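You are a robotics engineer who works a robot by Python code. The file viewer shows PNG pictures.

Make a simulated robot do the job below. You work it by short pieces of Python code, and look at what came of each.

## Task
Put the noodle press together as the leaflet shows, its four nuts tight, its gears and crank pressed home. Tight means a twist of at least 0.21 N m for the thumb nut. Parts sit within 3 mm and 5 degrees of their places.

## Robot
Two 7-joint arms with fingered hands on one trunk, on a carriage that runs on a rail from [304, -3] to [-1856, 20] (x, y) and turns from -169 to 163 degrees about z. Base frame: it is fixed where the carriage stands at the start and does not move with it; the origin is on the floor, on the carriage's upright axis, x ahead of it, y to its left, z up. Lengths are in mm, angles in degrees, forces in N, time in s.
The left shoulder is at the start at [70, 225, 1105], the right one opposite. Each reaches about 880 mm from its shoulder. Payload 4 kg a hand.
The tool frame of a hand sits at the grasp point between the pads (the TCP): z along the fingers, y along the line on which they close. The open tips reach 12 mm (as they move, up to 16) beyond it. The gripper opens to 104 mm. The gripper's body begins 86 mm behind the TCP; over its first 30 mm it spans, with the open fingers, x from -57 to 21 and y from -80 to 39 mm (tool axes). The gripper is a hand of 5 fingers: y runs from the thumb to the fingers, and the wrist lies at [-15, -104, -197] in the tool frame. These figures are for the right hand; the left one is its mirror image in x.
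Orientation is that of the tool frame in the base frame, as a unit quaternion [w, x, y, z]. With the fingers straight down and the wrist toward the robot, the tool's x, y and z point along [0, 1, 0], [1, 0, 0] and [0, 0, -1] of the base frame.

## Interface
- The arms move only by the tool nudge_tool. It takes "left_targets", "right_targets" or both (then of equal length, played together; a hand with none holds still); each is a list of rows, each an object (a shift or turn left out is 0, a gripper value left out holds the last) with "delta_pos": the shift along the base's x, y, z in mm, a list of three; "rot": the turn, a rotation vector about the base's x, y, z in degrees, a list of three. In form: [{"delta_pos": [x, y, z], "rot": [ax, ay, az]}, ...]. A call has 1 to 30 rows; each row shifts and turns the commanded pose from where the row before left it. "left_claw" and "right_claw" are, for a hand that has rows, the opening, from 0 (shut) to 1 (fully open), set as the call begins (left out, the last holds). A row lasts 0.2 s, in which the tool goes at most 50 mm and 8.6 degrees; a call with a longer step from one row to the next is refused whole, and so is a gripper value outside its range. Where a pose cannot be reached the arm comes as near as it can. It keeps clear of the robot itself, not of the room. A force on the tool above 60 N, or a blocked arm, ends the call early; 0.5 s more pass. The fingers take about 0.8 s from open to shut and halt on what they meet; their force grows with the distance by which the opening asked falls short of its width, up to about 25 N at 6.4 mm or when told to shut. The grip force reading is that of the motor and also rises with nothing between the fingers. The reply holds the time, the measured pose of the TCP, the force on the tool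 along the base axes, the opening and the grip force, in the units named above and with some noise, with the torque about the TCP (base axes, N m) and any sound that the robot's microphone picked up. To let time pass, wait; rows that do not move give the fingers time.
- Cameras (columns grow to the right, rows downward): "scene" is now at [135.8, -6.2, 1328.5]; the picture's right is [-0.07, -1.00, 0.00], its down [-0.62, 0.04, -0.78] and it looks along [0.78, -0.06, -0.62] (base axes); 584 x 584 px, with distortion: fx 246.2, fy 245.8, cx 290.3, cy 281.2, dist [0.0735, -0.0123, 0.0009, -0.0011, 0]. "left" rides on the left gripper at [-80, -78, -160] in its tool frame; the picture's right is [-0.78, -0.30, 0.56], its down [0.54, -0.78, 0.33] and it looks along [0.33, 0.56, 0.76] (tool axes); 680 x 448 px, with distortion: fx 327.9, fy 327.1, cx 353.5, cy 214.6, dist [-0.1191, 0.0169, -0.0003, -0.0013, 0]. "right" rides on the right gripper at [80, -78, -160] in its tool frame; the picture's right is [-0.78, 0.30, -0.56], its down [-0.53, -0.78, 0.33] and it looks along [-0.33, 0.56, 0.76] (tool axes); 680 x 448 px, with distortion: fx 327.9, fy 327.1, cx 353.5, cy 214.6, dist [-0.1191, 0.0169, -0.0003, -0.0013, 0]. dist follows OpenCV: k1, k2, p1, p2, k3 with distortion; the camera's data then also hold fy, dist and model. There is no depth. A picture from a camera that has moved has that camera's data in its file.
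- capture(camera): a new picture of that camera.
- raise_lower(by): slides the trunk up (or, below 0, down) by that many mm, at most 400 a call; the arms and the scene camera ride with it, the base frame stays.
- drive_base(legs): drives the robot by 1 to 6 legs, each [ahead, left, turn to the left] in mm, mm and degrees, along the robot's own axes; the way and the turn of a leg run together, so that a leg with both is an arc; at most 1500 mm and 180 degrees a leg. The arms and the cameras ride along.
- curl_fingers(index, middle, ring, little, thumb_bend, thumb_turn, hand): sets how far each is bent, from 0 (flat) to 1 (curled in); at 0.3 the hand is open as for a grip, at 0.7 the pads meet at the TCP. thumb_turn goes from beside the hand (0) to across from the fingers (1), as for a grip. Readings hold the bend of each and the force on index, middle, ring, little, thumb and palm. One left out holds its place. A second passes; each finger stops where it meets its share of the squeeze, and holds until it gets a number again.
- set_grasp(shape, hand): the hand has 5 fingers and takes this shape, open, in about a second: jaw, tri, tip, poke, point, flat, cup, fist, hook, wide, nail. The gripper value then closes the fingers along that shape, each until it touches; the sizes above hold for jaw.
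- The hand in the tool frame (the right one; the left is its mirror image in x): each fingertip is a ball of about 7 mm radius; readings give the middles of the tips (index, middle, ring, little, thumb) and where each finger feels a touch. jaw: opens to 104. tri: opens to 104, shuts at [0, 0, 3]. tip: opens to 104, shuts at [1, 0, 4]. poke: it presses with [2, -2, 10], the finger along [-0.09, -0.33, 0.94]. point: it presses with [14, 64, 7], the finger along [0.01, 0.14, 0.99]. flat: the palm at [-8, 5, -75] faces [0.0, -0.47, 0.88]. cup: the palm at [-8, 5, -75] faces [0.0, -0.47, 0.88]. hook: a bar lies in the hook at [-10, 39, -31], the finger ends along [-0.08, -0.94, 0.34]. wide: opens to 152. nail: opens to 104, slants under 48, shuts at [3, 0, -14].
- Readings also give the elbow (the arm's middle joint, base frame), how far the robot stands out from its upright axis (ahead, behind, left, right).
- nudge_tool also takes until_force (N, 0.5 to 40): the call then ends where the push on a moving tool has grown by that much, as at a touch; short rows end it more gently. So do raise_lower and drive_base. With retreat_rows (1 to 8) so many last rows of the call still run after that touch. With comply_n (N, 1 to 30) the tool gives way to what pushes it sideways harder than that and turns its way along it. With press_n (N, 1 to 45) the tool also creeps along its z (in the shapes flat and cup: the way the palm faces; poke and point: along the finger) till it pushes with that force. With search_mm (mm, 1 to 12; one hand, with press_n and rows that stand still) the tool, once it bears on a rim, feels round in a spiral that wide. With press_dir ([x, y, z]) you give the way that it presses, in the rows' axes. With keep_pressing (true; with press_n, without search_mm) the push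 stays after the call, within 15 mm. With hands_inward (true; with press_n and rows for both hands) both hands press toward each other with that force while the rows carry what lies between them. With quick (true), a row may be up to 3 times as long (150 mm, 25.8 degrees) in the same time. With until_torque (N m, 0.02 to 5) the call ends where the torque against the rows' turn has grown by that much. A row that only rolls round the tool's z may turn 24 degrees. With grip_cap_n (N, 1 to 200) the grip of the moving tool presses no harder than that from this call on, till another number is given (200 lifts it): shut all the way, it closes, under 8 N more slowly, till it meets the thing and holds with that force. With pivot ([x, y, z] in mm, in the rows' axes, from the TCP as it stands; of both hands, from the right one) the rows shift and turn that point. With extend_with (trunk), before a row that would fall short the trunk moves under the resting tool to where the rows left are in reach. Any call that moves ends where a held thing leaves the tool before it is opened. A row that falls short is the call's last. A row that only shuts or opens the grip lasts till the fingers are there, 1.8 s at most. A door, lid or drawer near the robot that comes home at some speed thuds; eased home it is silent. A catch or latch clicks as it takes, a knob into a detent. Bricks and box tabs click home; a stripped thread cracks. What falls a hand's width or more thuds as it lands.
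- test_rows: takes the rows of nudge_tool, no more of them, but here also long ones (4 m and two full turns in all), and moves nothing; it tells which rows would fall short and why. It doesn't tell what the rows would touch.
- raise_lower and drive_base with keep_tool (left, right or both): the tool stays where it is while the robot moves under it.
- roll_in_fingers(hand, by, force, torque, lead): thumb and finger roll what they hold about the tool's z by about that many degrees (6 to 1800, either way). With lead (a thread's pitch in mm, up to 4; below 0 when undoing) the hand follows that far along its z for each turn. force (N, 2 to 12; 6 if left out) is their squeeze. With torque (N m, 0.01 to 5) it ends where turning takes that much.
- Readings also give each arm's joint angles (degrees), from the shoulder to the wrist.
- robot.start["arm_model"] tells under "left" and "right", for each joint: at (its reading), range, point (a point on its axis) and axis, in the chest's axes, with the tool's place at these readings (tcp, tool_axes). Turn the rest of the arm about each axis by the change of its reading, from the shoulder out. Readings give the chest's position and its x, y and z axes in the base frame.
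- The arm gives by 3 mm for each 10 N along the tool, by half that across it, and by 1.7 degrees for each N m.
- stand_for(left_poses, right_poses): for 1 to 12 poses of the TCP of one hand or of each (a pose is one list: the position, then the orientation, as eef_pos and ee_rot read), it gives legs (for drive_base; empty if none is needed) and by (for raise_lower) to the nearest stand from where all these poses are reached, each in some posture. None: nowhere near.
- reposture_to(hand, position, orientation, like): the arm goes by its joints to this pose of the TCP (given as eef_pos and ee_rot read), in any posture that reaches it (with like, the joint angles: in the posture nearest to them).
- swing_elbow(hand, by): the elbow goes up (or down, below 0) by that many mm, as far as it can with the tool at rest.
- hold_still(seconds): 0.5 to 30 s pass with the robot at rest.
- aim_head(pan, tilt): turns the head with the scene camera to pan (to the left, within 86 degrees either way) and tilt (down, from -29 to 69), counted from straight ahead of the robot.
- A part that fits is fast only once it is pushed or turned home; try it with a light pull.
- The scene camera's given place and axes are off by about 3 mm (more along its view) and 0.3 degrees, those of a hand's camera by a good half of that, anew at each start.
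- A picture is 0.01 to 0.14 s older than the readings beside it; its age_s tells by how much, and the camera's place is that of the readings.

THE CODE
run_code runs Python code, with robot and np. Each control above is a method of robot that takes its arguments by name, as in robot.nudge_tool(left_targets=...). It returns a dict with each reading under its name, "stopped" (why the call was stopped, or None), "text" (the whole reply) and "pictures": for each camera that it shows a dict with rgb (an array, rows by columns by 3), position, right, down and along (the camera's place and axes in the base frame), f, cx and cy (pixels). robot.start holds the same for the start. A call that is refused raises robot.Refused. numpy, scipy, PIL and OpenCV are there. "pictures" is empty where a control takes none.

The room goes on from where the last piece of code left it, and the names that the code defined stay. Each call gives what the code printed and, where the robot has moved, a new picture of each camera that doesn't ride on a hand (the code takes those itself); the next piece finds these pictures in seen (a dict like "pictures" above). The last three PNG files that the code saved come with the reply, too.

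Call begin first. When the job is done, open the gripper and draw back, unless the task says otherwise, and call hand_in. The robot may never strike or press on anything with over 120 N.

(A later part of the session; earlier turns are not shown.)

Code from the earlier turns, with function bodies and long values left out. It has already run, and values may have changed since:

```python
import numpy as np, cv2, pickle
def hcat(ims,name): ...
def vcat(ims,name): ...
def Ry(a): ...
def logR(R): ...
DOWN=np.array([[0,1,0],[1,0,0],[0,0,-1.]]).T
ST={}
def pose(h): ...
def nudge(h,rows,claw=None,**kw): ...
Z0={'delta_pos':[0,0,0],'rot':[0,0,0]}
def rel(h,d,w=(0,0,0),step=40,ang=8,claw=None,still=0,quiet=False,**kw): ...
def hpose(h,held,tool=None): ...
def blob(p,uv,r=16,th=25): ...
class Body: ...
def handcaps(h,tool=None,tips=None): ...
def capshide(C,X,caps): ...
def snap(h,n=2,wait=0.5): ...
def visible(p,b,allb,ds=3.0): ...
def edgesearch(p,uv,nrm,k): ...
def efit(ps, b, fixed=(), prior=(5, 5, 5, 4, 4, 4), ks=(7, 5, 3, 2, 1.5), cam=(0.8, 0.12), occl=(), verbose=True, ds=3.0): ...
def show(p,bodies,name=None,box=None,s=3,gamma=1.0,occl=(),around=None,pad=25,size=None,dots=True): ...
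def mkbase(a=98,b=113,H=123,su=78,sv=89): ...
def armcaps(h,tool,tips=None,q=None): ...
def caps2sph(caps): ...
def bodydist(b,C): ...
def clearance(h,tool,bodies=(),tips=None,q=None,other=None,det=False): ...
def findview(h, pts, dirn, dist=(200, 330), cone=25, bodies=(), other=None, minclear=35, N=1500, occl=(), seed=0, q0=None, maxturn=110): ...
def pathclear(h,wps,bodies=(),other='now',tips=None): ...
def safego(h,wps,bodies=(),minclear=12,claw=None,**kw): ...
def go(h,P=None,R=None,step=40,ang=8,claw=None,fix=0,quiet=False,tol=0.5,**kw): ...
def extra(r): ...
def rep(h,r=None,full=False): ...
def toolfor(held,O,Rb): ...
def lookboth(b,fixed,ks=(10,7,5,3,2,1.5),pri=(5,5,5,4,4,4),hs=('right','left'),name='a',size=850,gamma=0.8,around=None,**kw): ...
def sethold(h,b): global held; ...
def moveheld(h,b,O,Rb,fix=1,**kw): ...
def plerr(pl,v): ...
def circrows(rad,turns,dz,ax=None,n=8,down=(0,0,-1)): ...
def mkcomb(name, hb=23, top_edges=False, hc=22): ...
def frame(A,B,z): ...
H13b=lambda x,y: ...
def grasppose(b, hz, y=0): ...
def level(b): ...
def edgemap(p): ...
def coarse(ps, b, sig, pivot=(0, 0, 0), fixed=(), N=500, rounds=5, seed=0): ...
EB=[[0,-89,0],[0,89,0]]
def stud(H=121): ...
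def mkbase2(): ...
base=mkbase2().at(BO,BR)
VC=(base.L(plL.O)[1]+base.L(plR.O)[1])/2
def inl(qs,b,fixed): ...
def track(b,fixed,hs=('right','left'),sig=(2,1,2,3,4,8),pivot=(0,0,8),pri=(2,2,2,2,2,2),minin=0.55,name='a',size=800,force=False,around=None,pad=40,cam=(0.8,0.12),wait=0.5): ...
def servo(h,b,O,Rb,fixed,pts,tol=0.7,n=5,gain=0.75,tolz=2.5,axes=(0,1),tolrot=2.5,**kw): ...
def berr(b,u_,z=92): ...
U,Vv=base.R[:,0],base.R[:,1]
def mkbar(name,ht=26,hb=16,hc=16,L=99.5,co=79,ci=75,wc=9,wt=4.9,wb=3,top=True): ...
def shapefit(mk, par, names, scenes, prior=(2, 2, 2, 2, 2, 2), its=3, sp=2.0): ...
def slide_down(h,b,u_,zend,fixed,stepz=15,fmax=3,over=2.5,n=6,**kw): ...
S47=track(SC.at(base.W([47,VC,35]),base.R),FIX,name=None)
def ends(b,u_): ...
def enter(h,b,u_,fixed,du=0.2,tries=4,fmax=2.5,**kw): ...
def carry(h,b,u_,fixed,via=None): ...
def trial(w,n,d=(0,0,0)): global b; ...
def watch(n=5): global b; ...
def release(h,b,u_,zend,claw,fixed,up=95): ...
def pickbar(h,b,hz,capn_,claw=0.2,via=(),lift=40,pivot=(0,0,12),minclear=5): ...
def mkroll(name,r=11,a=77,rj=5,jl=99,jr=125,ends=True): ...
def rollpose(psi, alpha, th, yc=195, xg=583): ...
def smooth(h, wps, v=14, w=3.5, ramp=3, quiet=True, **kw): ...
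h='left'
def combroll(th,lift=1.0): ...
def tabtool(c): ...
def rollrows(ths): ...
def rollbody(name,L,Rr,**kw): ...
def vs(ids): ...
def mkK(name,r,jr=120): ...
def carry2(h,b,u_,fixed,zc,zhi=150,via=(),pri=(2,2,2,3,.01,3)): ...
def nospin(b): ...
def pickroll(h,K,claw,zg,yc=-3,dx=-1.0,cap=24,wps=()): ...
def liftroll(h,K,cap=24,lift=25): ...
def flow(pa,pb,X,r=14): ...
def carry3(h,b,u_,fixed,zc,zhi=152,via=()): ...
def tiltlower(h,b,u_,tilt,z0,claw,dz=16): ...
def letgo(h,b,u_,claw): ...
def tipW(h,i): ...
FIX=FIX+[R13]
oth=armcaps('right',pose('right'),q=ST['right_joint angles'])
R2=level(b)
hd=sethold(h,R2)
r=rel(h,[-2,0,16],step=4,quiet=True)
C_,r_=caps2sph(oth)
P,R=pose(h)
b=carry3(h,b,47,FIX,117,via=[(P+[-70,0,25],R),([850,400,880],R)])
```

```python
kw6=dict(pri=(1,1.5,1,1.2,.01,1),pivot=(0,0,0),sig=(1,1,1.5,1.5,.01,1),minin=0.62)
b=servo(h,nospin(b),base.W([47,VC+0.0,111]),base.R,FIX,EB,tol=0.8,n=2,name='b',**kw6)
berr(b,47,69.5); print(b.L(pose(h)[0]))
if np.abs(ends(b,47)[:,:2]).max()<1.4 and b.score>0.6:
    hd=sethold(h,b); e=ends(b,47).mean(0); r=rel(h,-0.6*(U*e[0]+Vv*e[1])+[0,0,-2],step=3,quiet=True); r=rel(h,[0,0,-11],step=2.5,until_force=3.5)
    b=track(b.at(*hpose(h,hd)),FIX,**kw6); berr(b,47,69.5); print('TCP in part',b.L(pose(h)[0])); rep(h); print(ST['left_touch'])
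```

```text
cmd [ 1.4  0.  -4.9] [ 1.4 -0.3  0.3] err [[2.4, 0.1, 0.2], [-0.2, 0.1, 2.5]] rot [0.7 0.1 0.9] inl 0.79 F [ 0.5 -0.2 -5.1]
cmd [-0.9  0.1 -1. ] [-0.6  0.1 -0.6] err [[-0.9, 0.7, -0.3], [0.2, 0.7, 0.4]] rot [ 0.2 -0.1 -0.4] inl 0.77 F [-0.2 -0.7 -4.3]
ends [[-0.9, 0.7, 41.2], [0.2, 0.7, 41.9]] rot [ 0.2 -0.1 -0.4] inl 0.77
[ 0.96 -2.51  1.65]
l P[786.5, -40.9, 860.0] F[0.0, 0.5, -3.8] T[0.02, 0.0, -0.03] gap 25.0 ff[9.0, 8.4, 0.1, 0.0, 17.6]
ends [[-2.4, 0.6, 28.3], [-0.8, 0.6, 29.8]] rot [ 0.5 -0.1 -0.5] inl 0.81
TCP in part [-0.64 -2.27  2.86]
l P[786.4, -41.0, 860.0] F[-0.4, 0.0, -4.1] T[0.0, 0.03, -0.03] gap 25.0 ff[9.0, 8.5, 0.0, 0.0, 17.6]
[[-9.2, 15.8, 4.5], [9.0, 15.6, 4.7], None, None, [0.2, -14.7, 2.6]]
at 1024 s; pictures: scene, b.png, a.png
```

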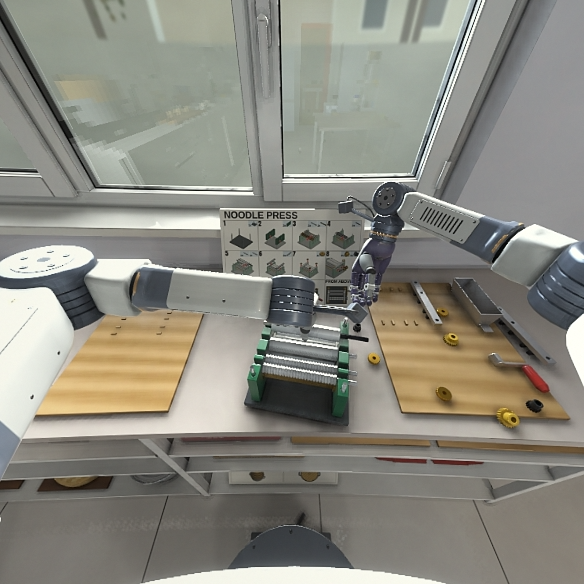

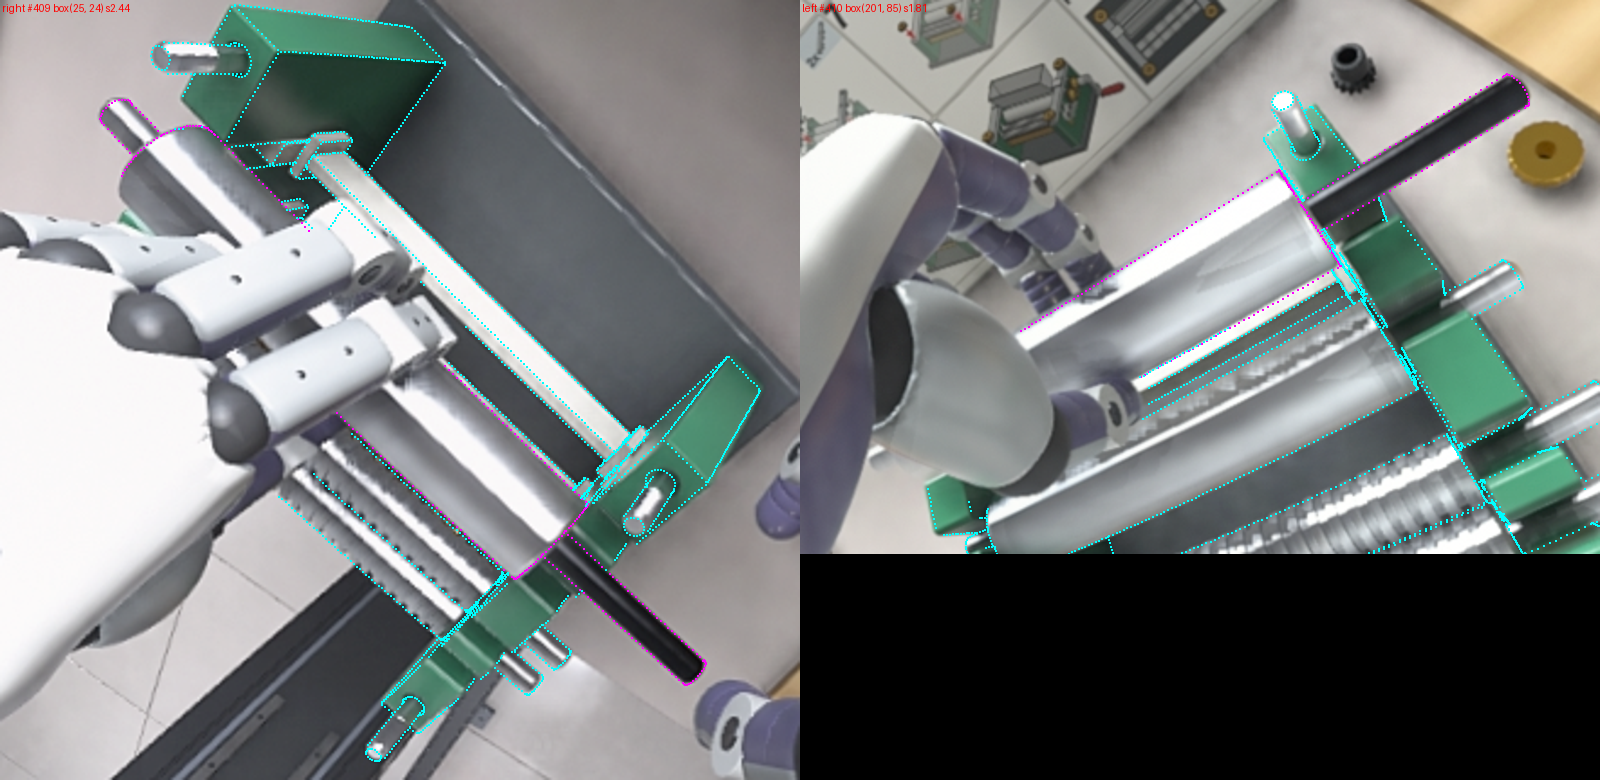

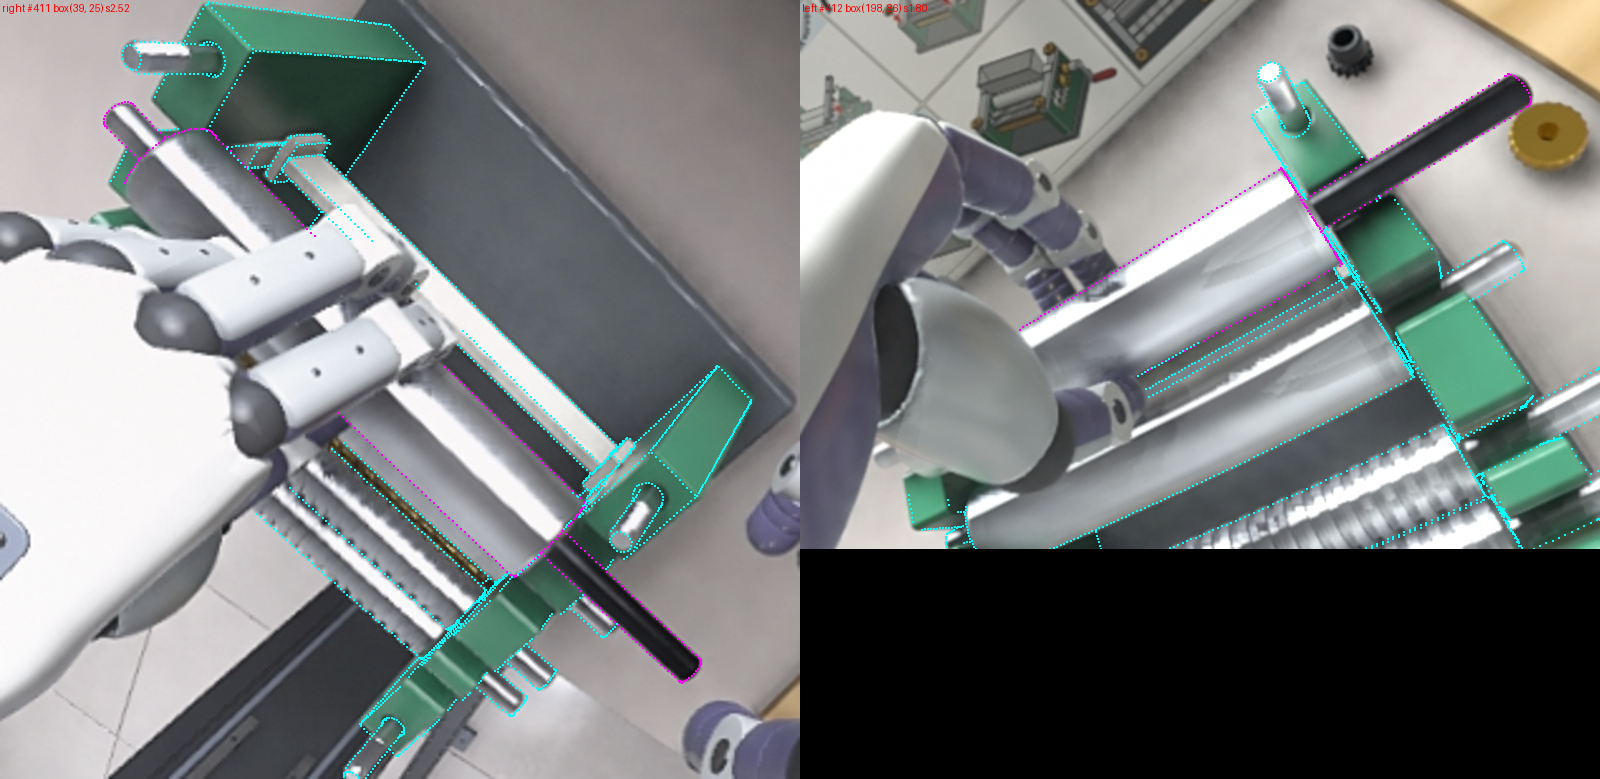

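```python
b=nospin(b); hd=sethold(h,b)
r=go(h,*toolfor(hd,base.W([47,VC+.3,96]),base.R@Ry(10)),step=1,ang=2.5,until_force=5,quiet=True)
if not r['stopped']: r=go(h,*toolfor(hd,base.W([47,VC+.3,90]),base.R@Ry(22)),step=1.5,ang=2.5,until_force=5)
b=track(b.at(*hpose(h,hd)),FIX,name='b',**kw6); berr(b,47,69.5); hd=sethold(h,b)
if not r['stopped'] and b.score>.55:
    r=go(h,*toolfor(hd,base.W([47,VC+.3,84]),base.R@Ry(38)),step=1.5,ang=2.5,until_force=5)
    b=track(b.at(*hpose(h,hd)),FIX,**kw6); berr(b,47,69.5); print('TCP in part',b.L(pose(h)[0])); print(ST['left_touch'])
```

```text
l P[788.9, -41.2, 852.0] F[-0.8, 0.3, -4.3] T[0.04, 0.0, 0.0] gap 25.0 ff[9.4, 8.9, 0.1, 0.0, 16.8]
ends [[0.6, 1.9, 20.7], [-2.8, 1.8, 19.7]] rot [-0.5 22.1  1. ] inl 0.83
l P[791.0, -43.5, 844.7] F[-2.9, 0.8, -3.0] T[0.14, -0.02, 0.1] gap 24.8 ff[9.9, 7.1, 0.1, 0.0, 18.1]
ends [[1.2, 0.6, 10.4], [-1.0, 0.4, 18.8]] rot [ 2.4 37.7  1.6] inl 0.83
TCP in part [ 0.79 -3.92  3.41]
[[-8.2, 16.2, 4.1], [8.5, 15.9, 3.3], None, None, [0.0, -16.1, 3.1]]
at 1030 s; pictures: scene, b.png, a.png
```

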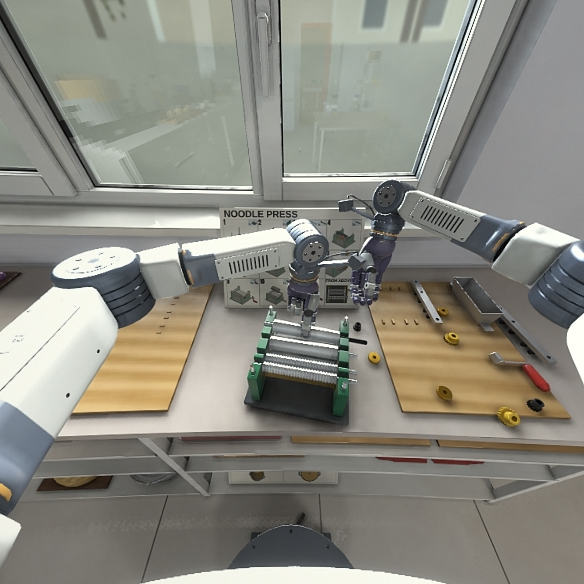

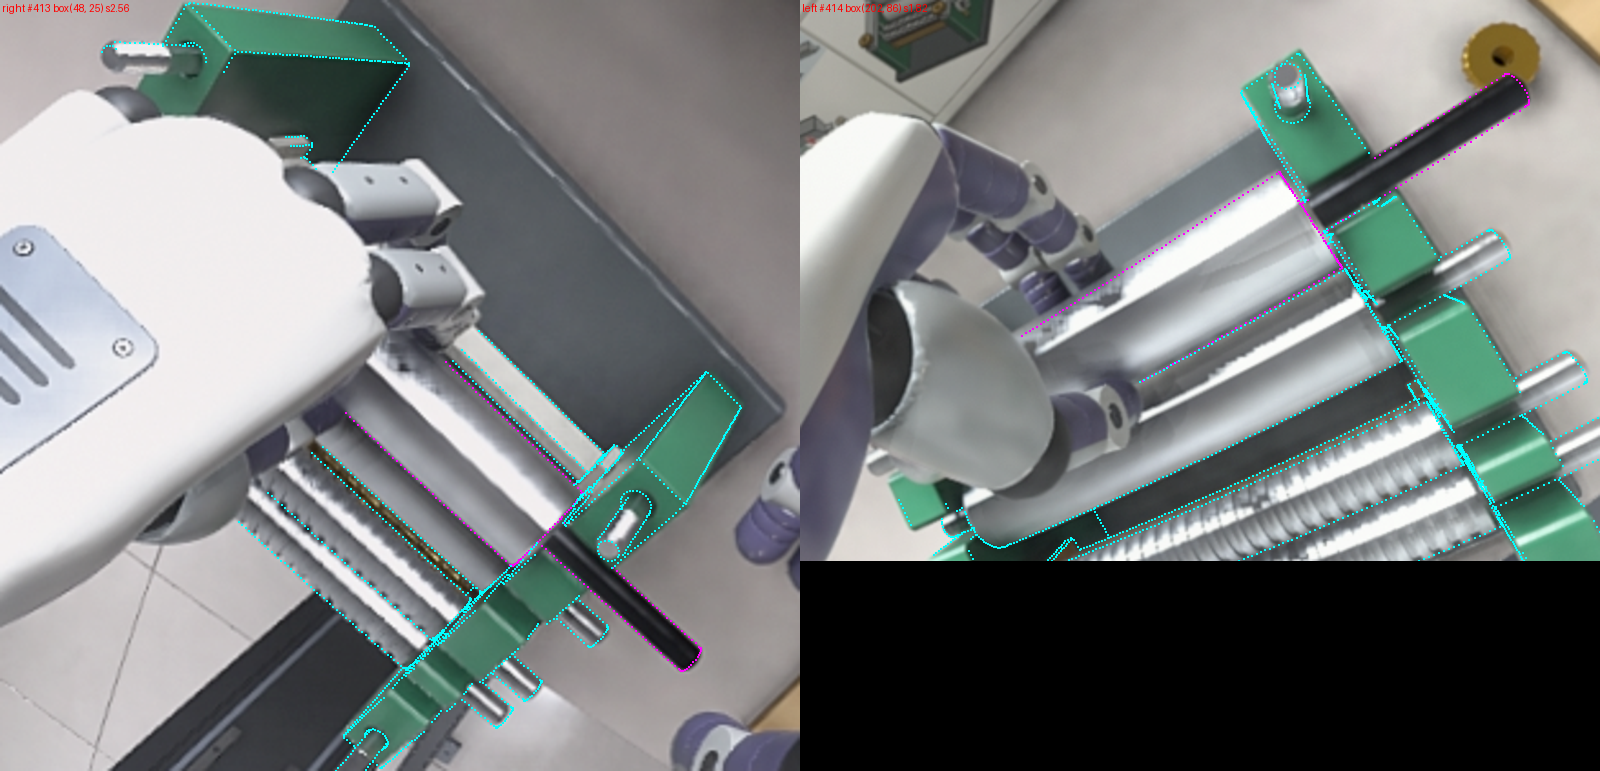

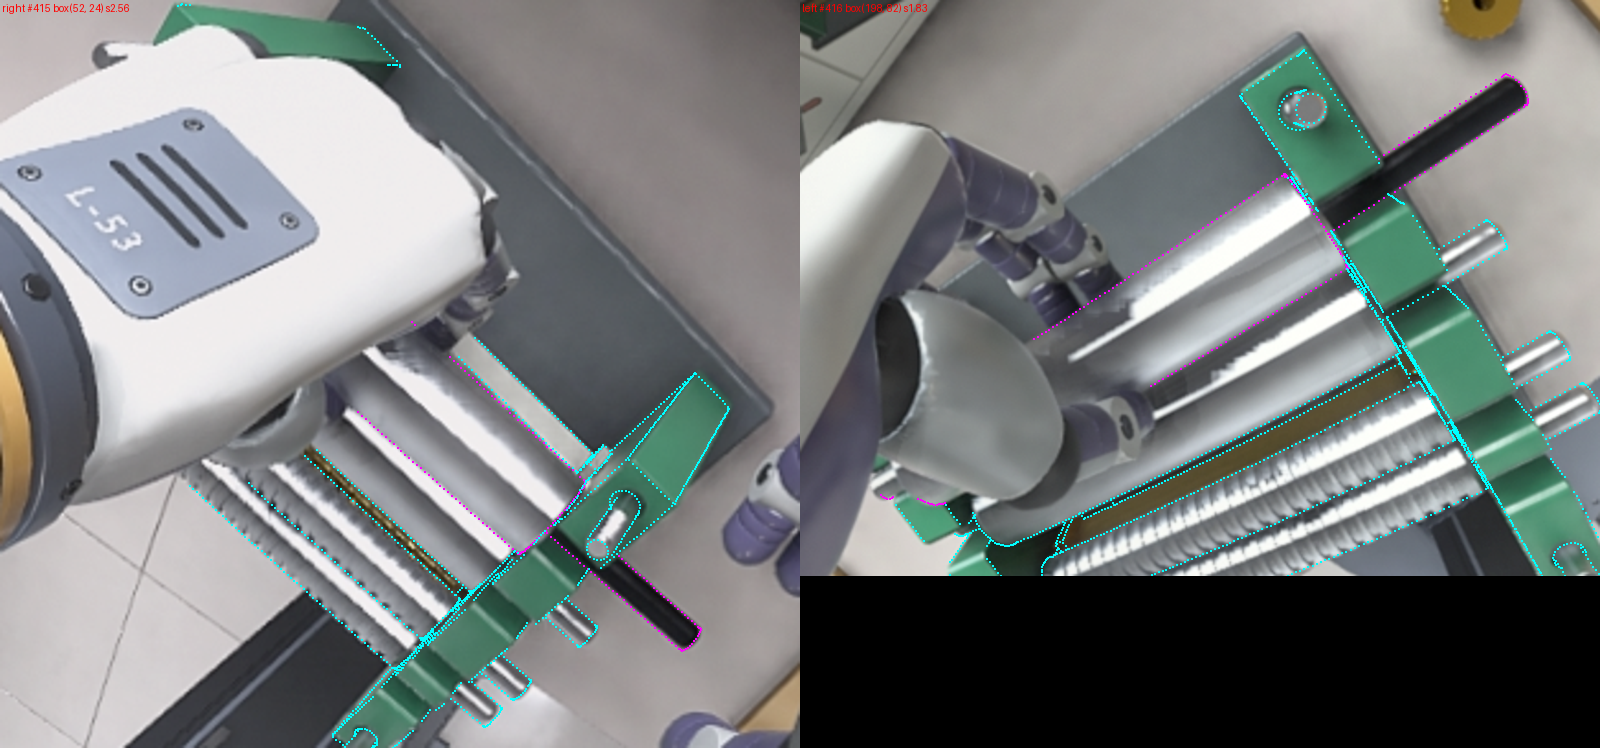

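```python
hd=sethold(h,b)
r=rel(h,-U*1.3+[0,0,-2.5],-U*2.2,step=1,ang=0.6,until_force=6)
b=track(b.at(*hpose(h,hd)),FIX,name=None,**kw6); berr(b,47,69.5); hd=sethold(h,b); e=ends(b,47).mean(0)
r=rel(h,Vv*(0.5-e[1])*0.8-U*e[0]*.5+[0,0,-4],step=1,until_force=5)
b=track(b.at(*hpose(h,hd)),FIX,**kw6); berr(b,47,69.5); print('TCP in part',b.L(pose(h)[0])); print(ST['left_touch'])
```

```text
l P[790.7, -42.9, 843.7] F[-1.8, 0.2, -2.0] T[0.18, -0.07, 0.13] gap 24.8 ff[9.7, 7.2, 0.0, 0.1, 18.0]
coarse [ 1.5 -0.5  0.9  1.4  0.   1.2]
inliers 0.56, after search 0.86
ends [[1.7, 1.2, 8.3], [-0.4, 0.8, 20.2]] rot [ 3.5 37.7  1.9] inl 0.86
l P[789.2, -43.7, 838.5] F[-0.7, -0.3, -3.8] T[0.06, -0.02, 0.15] gap 24.6 ff[9.7, 7.1, 0.1, 0.2, 15.1]
coarse [-0.2  0.5  1.4 -2.9 -0.  -4.2]
inliers 0.46, after search 0.84
ends [[-0.3, 1.4, 15.0], [1.3, 1.1, 5.9]] rot [-2.7 37.9 -1.5] inl 0.84
TCP in part [ 0.62 -5.05  0.21]
[[-7.9, 16.1, 4.6], [9.2, 15.8, 3.8], None, None, [2.6, -15.2, 3.3]]
at 1034 s; pictures: scene, a.png
```

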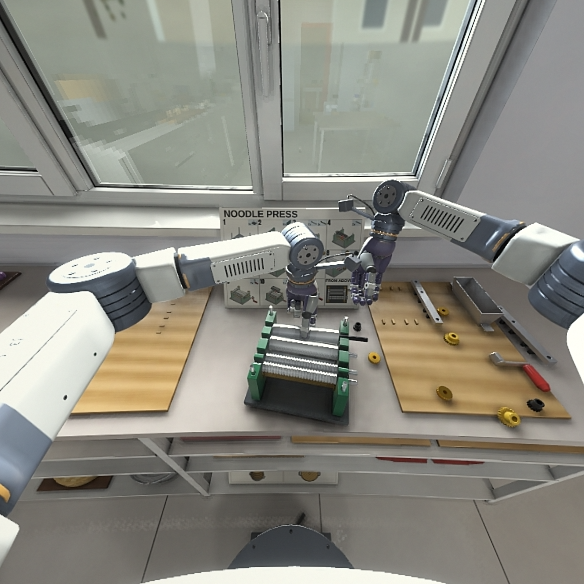

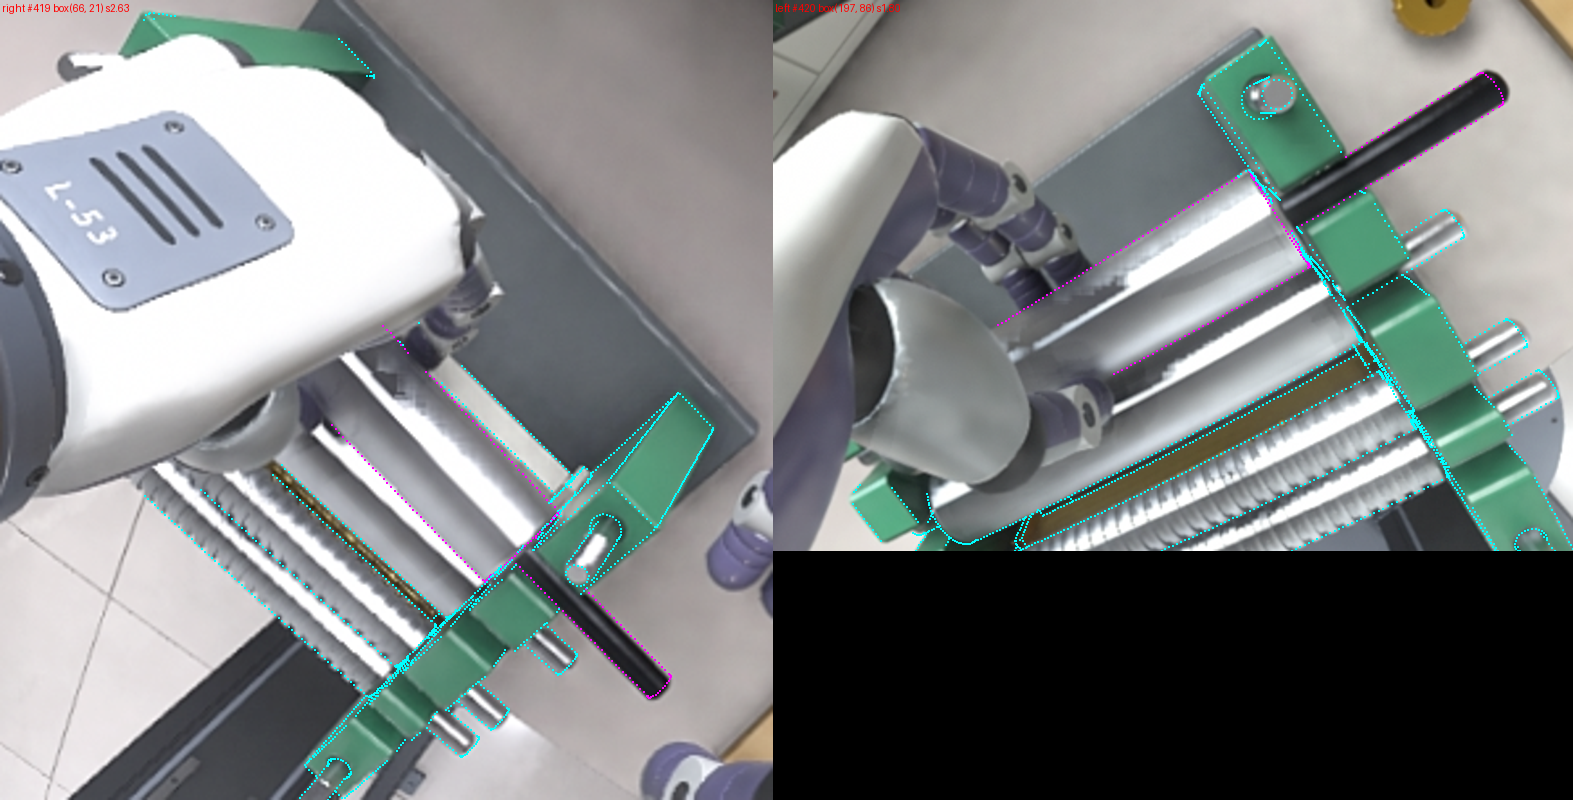

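```python
hd=sethold(h,b)
r=rel(h,Vv*0.3+[0,0,-0.5],U*2.4+np.array([0,0,0.6]),step=1,ang=0.6,until_force=6)
b=track(b.at(*hpose(h,hd)),FIX,force=True,**kw6); berr(b,47,69.5); print('TCP in part',b.L(pose(h)[0])); rep(h)
```

```text
l P[789.5, -41.4, 838.5] F[0.8, -1.9, -5.2] T[-0.05, 0.01, 0.02] gap 24.1 ff[10.1, 8.3, 0.0, 0.1, 14.9]
coarse [ 1.3 -3.9  0.4 -0.4 -0.  -0.1]
inliers 0.80, after search 0.84
ends [[0.2, 0.8, 11.0], [1.2, 0.7, 8.7]] rot [-0.6 37.7 -0.6] inl 0.84
TCP in part [-0.14 -2.03  0.54]
l P[789.6, -41.2, 838.5] F[0.9, -2.7, -5.0] T[-0.06, -0.05, 0.04] gap 24.0 ff[9.8, 8.1, 0.0, 0.0, 14.9]
at 1036 s; pictures: scene, a.png
```

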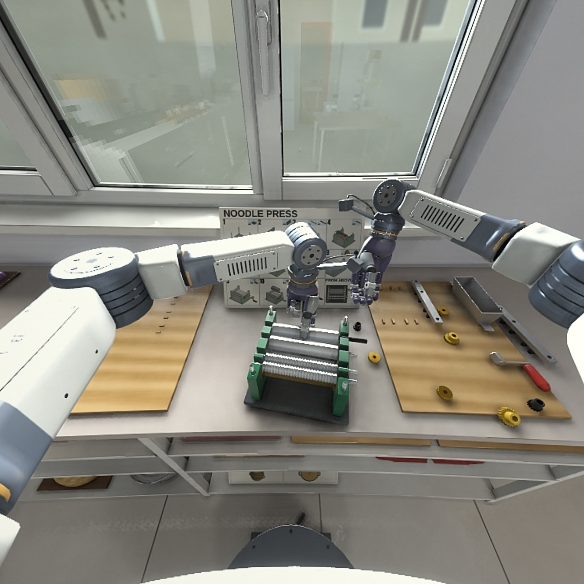

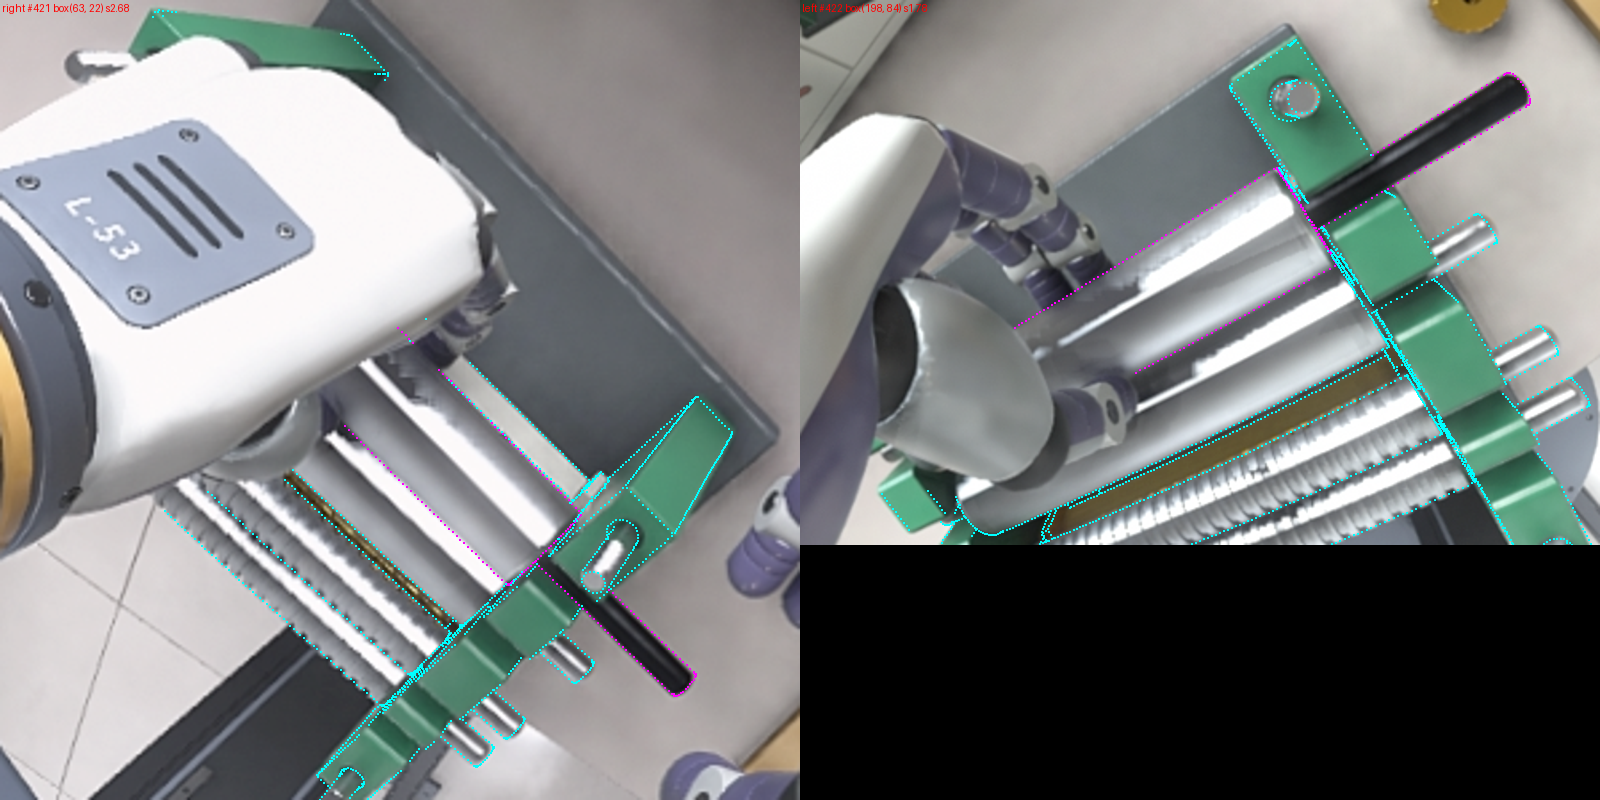

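```python
hd=sethold(h,b)
r=rel(h,[0,0,-4],U*0.6,step=1,ang=0.6,until_force=5)
b=track(b.at(*hpose(h,hd)),FIX,force=True,**kw6); berr(b,47,69.5); print('TCP in part',b.L(pose(h)[0])); rep(h); print(ST['left_touch'])
```

```text
l P[790.8, -42.9, 837.4] F[0.7, -0.3, -1.9] T[-0.08, 0.05, -0.06] gap 24.1 ff[8.9, 7.8, 0.0, 0.0, 15.4]
   STOP=stopped in row 4 (left hand) by asked force :: 
coarse [-2.5  0.7  2.3 -0.  -0.   0.2]
inliers 0.76, after search 0.73
ends [[0.2, 0.5, 10.7], [0.9, 0.5, 7.5]] rot [-0.9 38.  -0.6] inl 0.76
TCP in part [ 1.39 -3.22  1.26]
l P[790.8, -42.9, 837.4] F[0.2, -1.3, -3.0] T[-0.06, 0.02, -0.02] gap 24.1 ff[8.8, 7.6, 0.1, 0.0, 15.1]
[[-9.2, 15.8, 3.8], [9.3, 15.5, 3.8], None, None, [0.6, -16.1, 2.0]]
at 1038 s; pictures: scene, a.png
```

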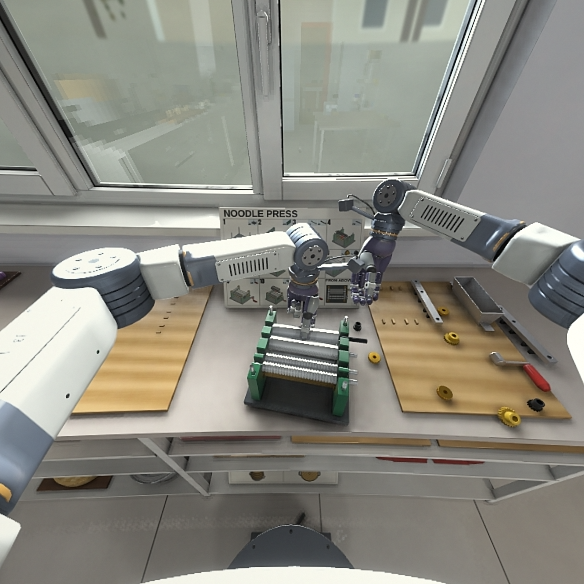

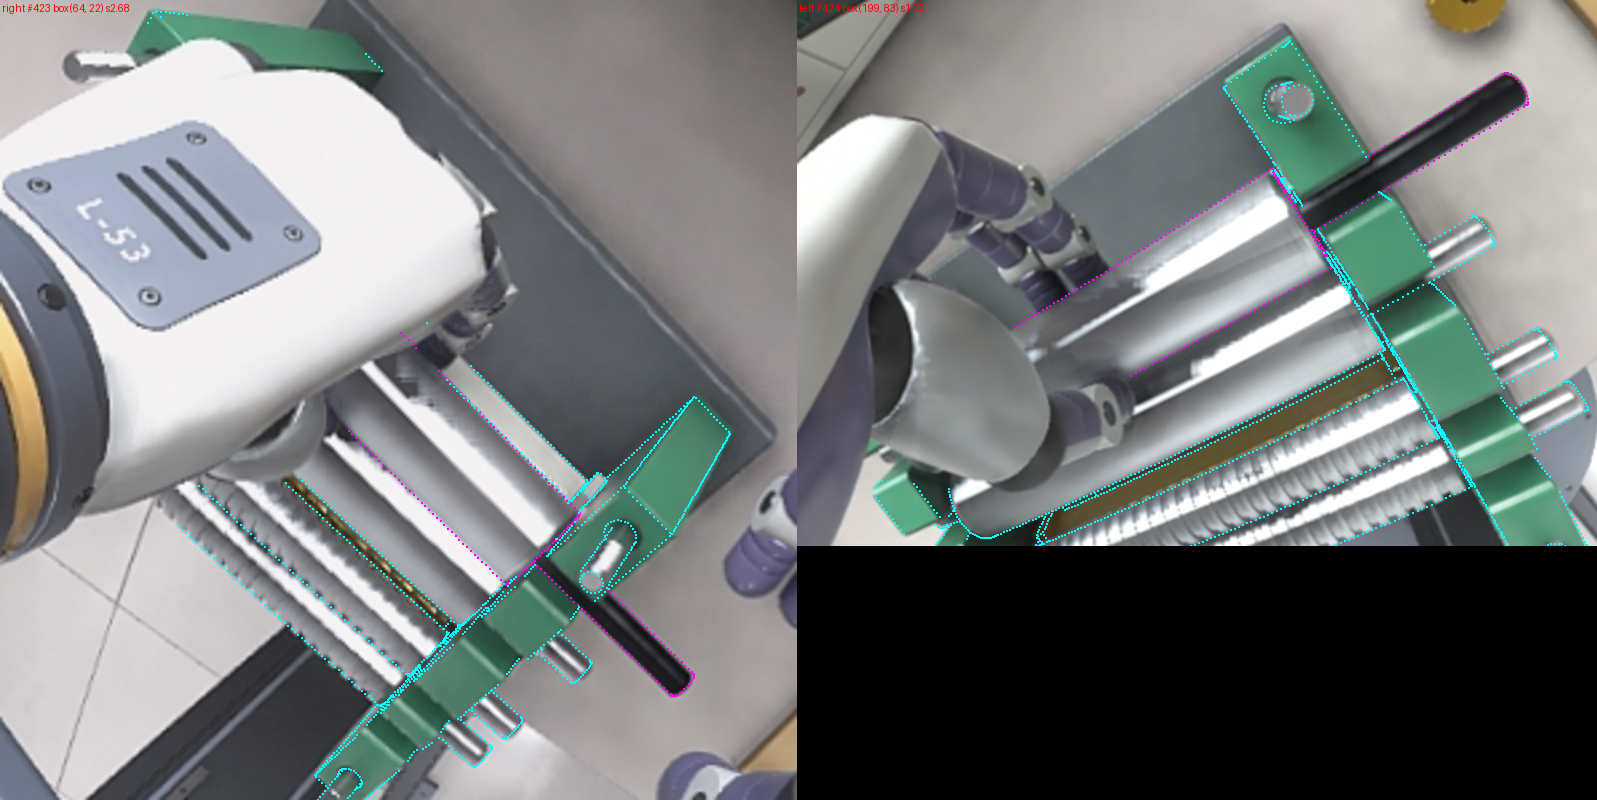

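```python
hd=sethold(h,b)
r=rel(h,Vv*2.6+[0,0,0.3],U*0.3,step=0.5,ang=0.6,until_force=7,still=1)
b=track(b.at(*hpose(h,hd)),FIX,force=True,**kw6); berr(b,47,69.5); print('TCP in part',b.L(pose(h)[0])); rep(h); print(ST['left_touch'])
```

```text
l P[789.7, -40.4, 837.3] F[-1.1, -3.6, -3.8] T[-0.16, 0.05, -0.06] gap 24.1 ff[9.0, 7.3, 0.0, 0.1, 14.5]
coarse [-0.6 -2.4  3.4  0.2  0.   1.2]
inliers 0.59, after search 0.80
ends [[1.3, 0.9, 11.6], [0.8, 0.9, 11.0]] rot [-0.2 37.9  0.1] inl 0.80
TCP in part [ 1.01 -1.23 -1.75]
l P[789.7, -40.3, 837.4] F[-2.3, -4.5, -3.8] T[-0.12, 0.03, -0.07] gap 24.1 ff[8.9, 7.2, 0.1, 0.0, 14.5]
[[-9.2, 16.7, 4.2], [8.8, 16.7, 3.9], None, None, [-0.7, -14.9, 3.3]]
at 1040 s; pictures: scene, a.png
```

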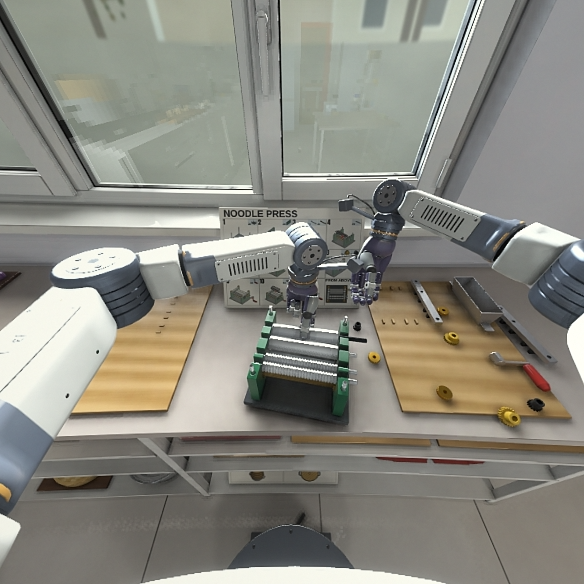

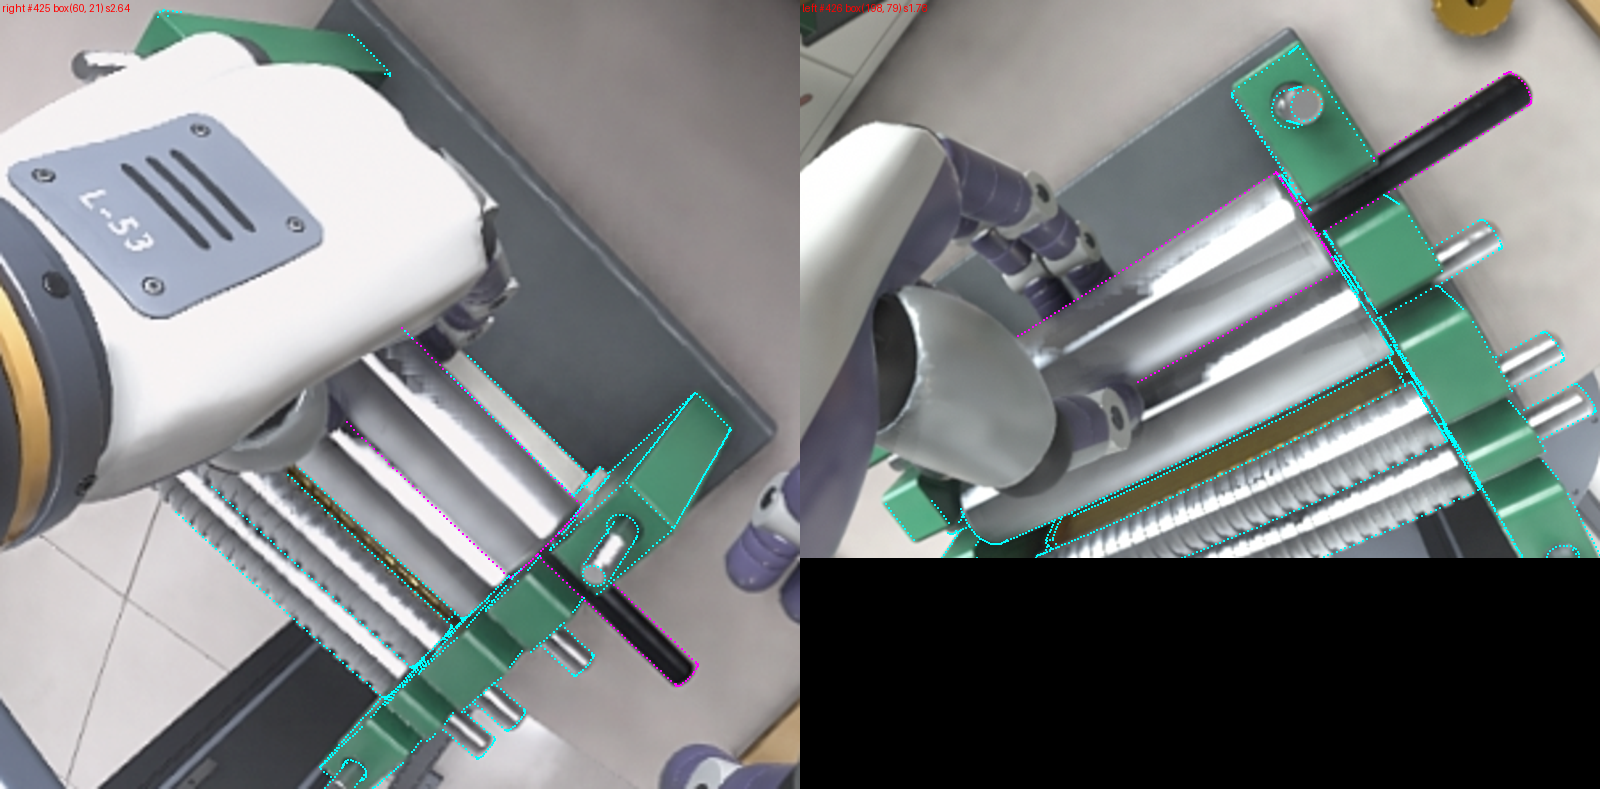

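```python
hd=sethold(h,b)
r=rel(h,-Vv*0.5-U*0.6+[0,0,-3.5],step=0.7,until_force=7,still=2)
b=track(b.at(*hpose(h,hd)),FIX,force=True,**kw6); berr(b,47,69.5); print('TCP in part',b.L(pose(h)[0])); rep(h); print(ST['left_touch'])
```

```text
l P[791.6, -41.8, 836.1] F[-1.3, -1.0, -2.2] T[-0.07, 0.07, -0.05] gap 24.6 ff[8.7, 7.1, 0.0, 0.0, 15.9]
   STOP=stopped in row 8 (left hand) by asked force :: 
coarse [ 0.3  0.1 -2.5 -1.4 -0.  -1.3]
inliers 0.77, after search 0.78
ends [[1.5, 1.5, 11.9], [0.5, 1.3, 3.6]] rot [-2.7 37.9 -0.6] inl 0.78
TCP in part [ 1.64 -2.91  1.43]
l P[791.8, -41.8, 836.1] F[-2.2, -0.5, -1.4] T[-0.06, 0.02, -0.06] gap 24.6 ff[8.6, 7.1, 0.0, 0.0, 15.9]
[[-8.8, 15.2, 4.4], [9.2, 16.3, 4.0], None, None, [0.6, -15.6, 3.6]]
at 1043 s; pictures: scene, a.png
```

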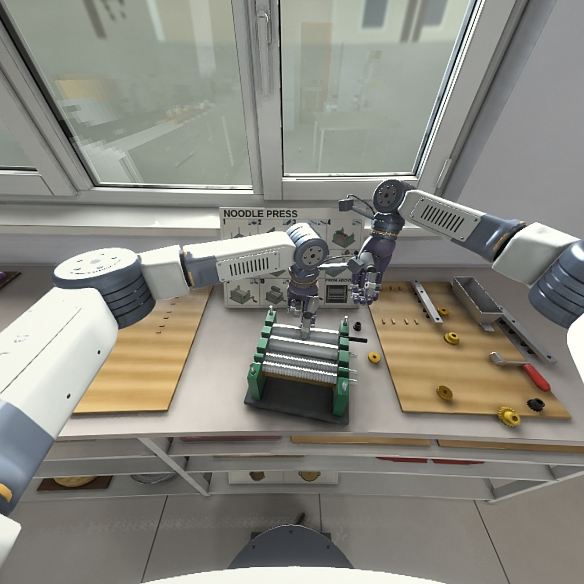

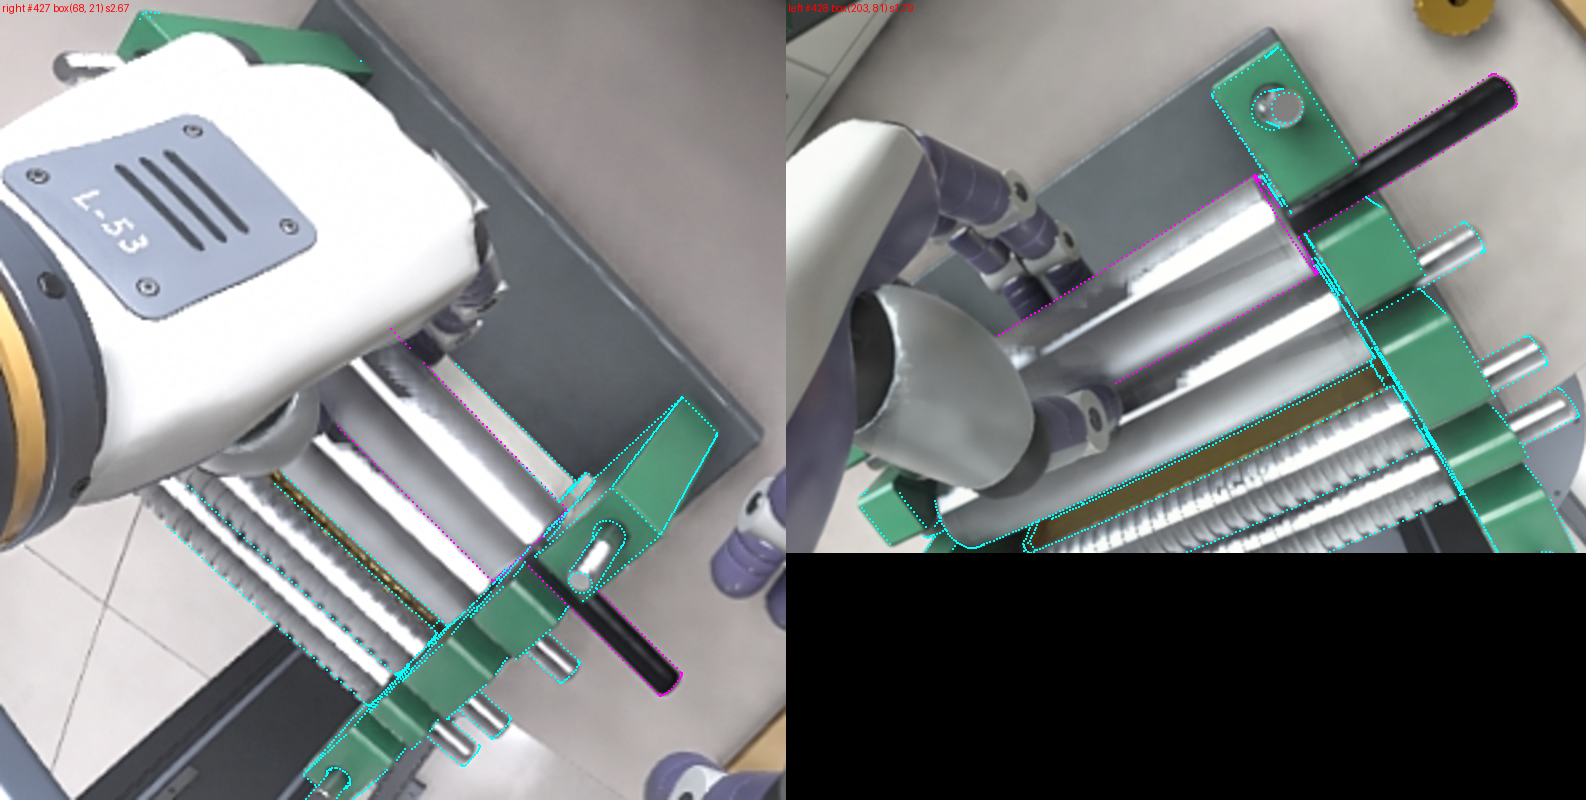

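```python
ps=[snap('right',4,0),snap('left',4,0)]
bb,qs=efit(ps,S47,[x for x in FIX if x is not S47]+[b],prior=(1,2,1,1,.5,.5),ks=(3,2,1.5,1.5),verbose=False); print(base.L(S47.O),base.L(bb.O),logR(base.R.T@bb.R))
ar=base.W([[30,-60,35],[65,-60,35],[65,-105,95],[30,-105,95]])
vcat([hcat([show(q,[b,bb]+FIX,around=ar,size=700,pad=10,dots=d_,gamma=0.7) for d_ in (True,False)],None) for q in qs],'a')
```

```text
[47.28  0.67 35.13] [47.2   0.68 35.08] [-0.04  0.44  0.3 ]
at 1043 s; pictures: a.png
```

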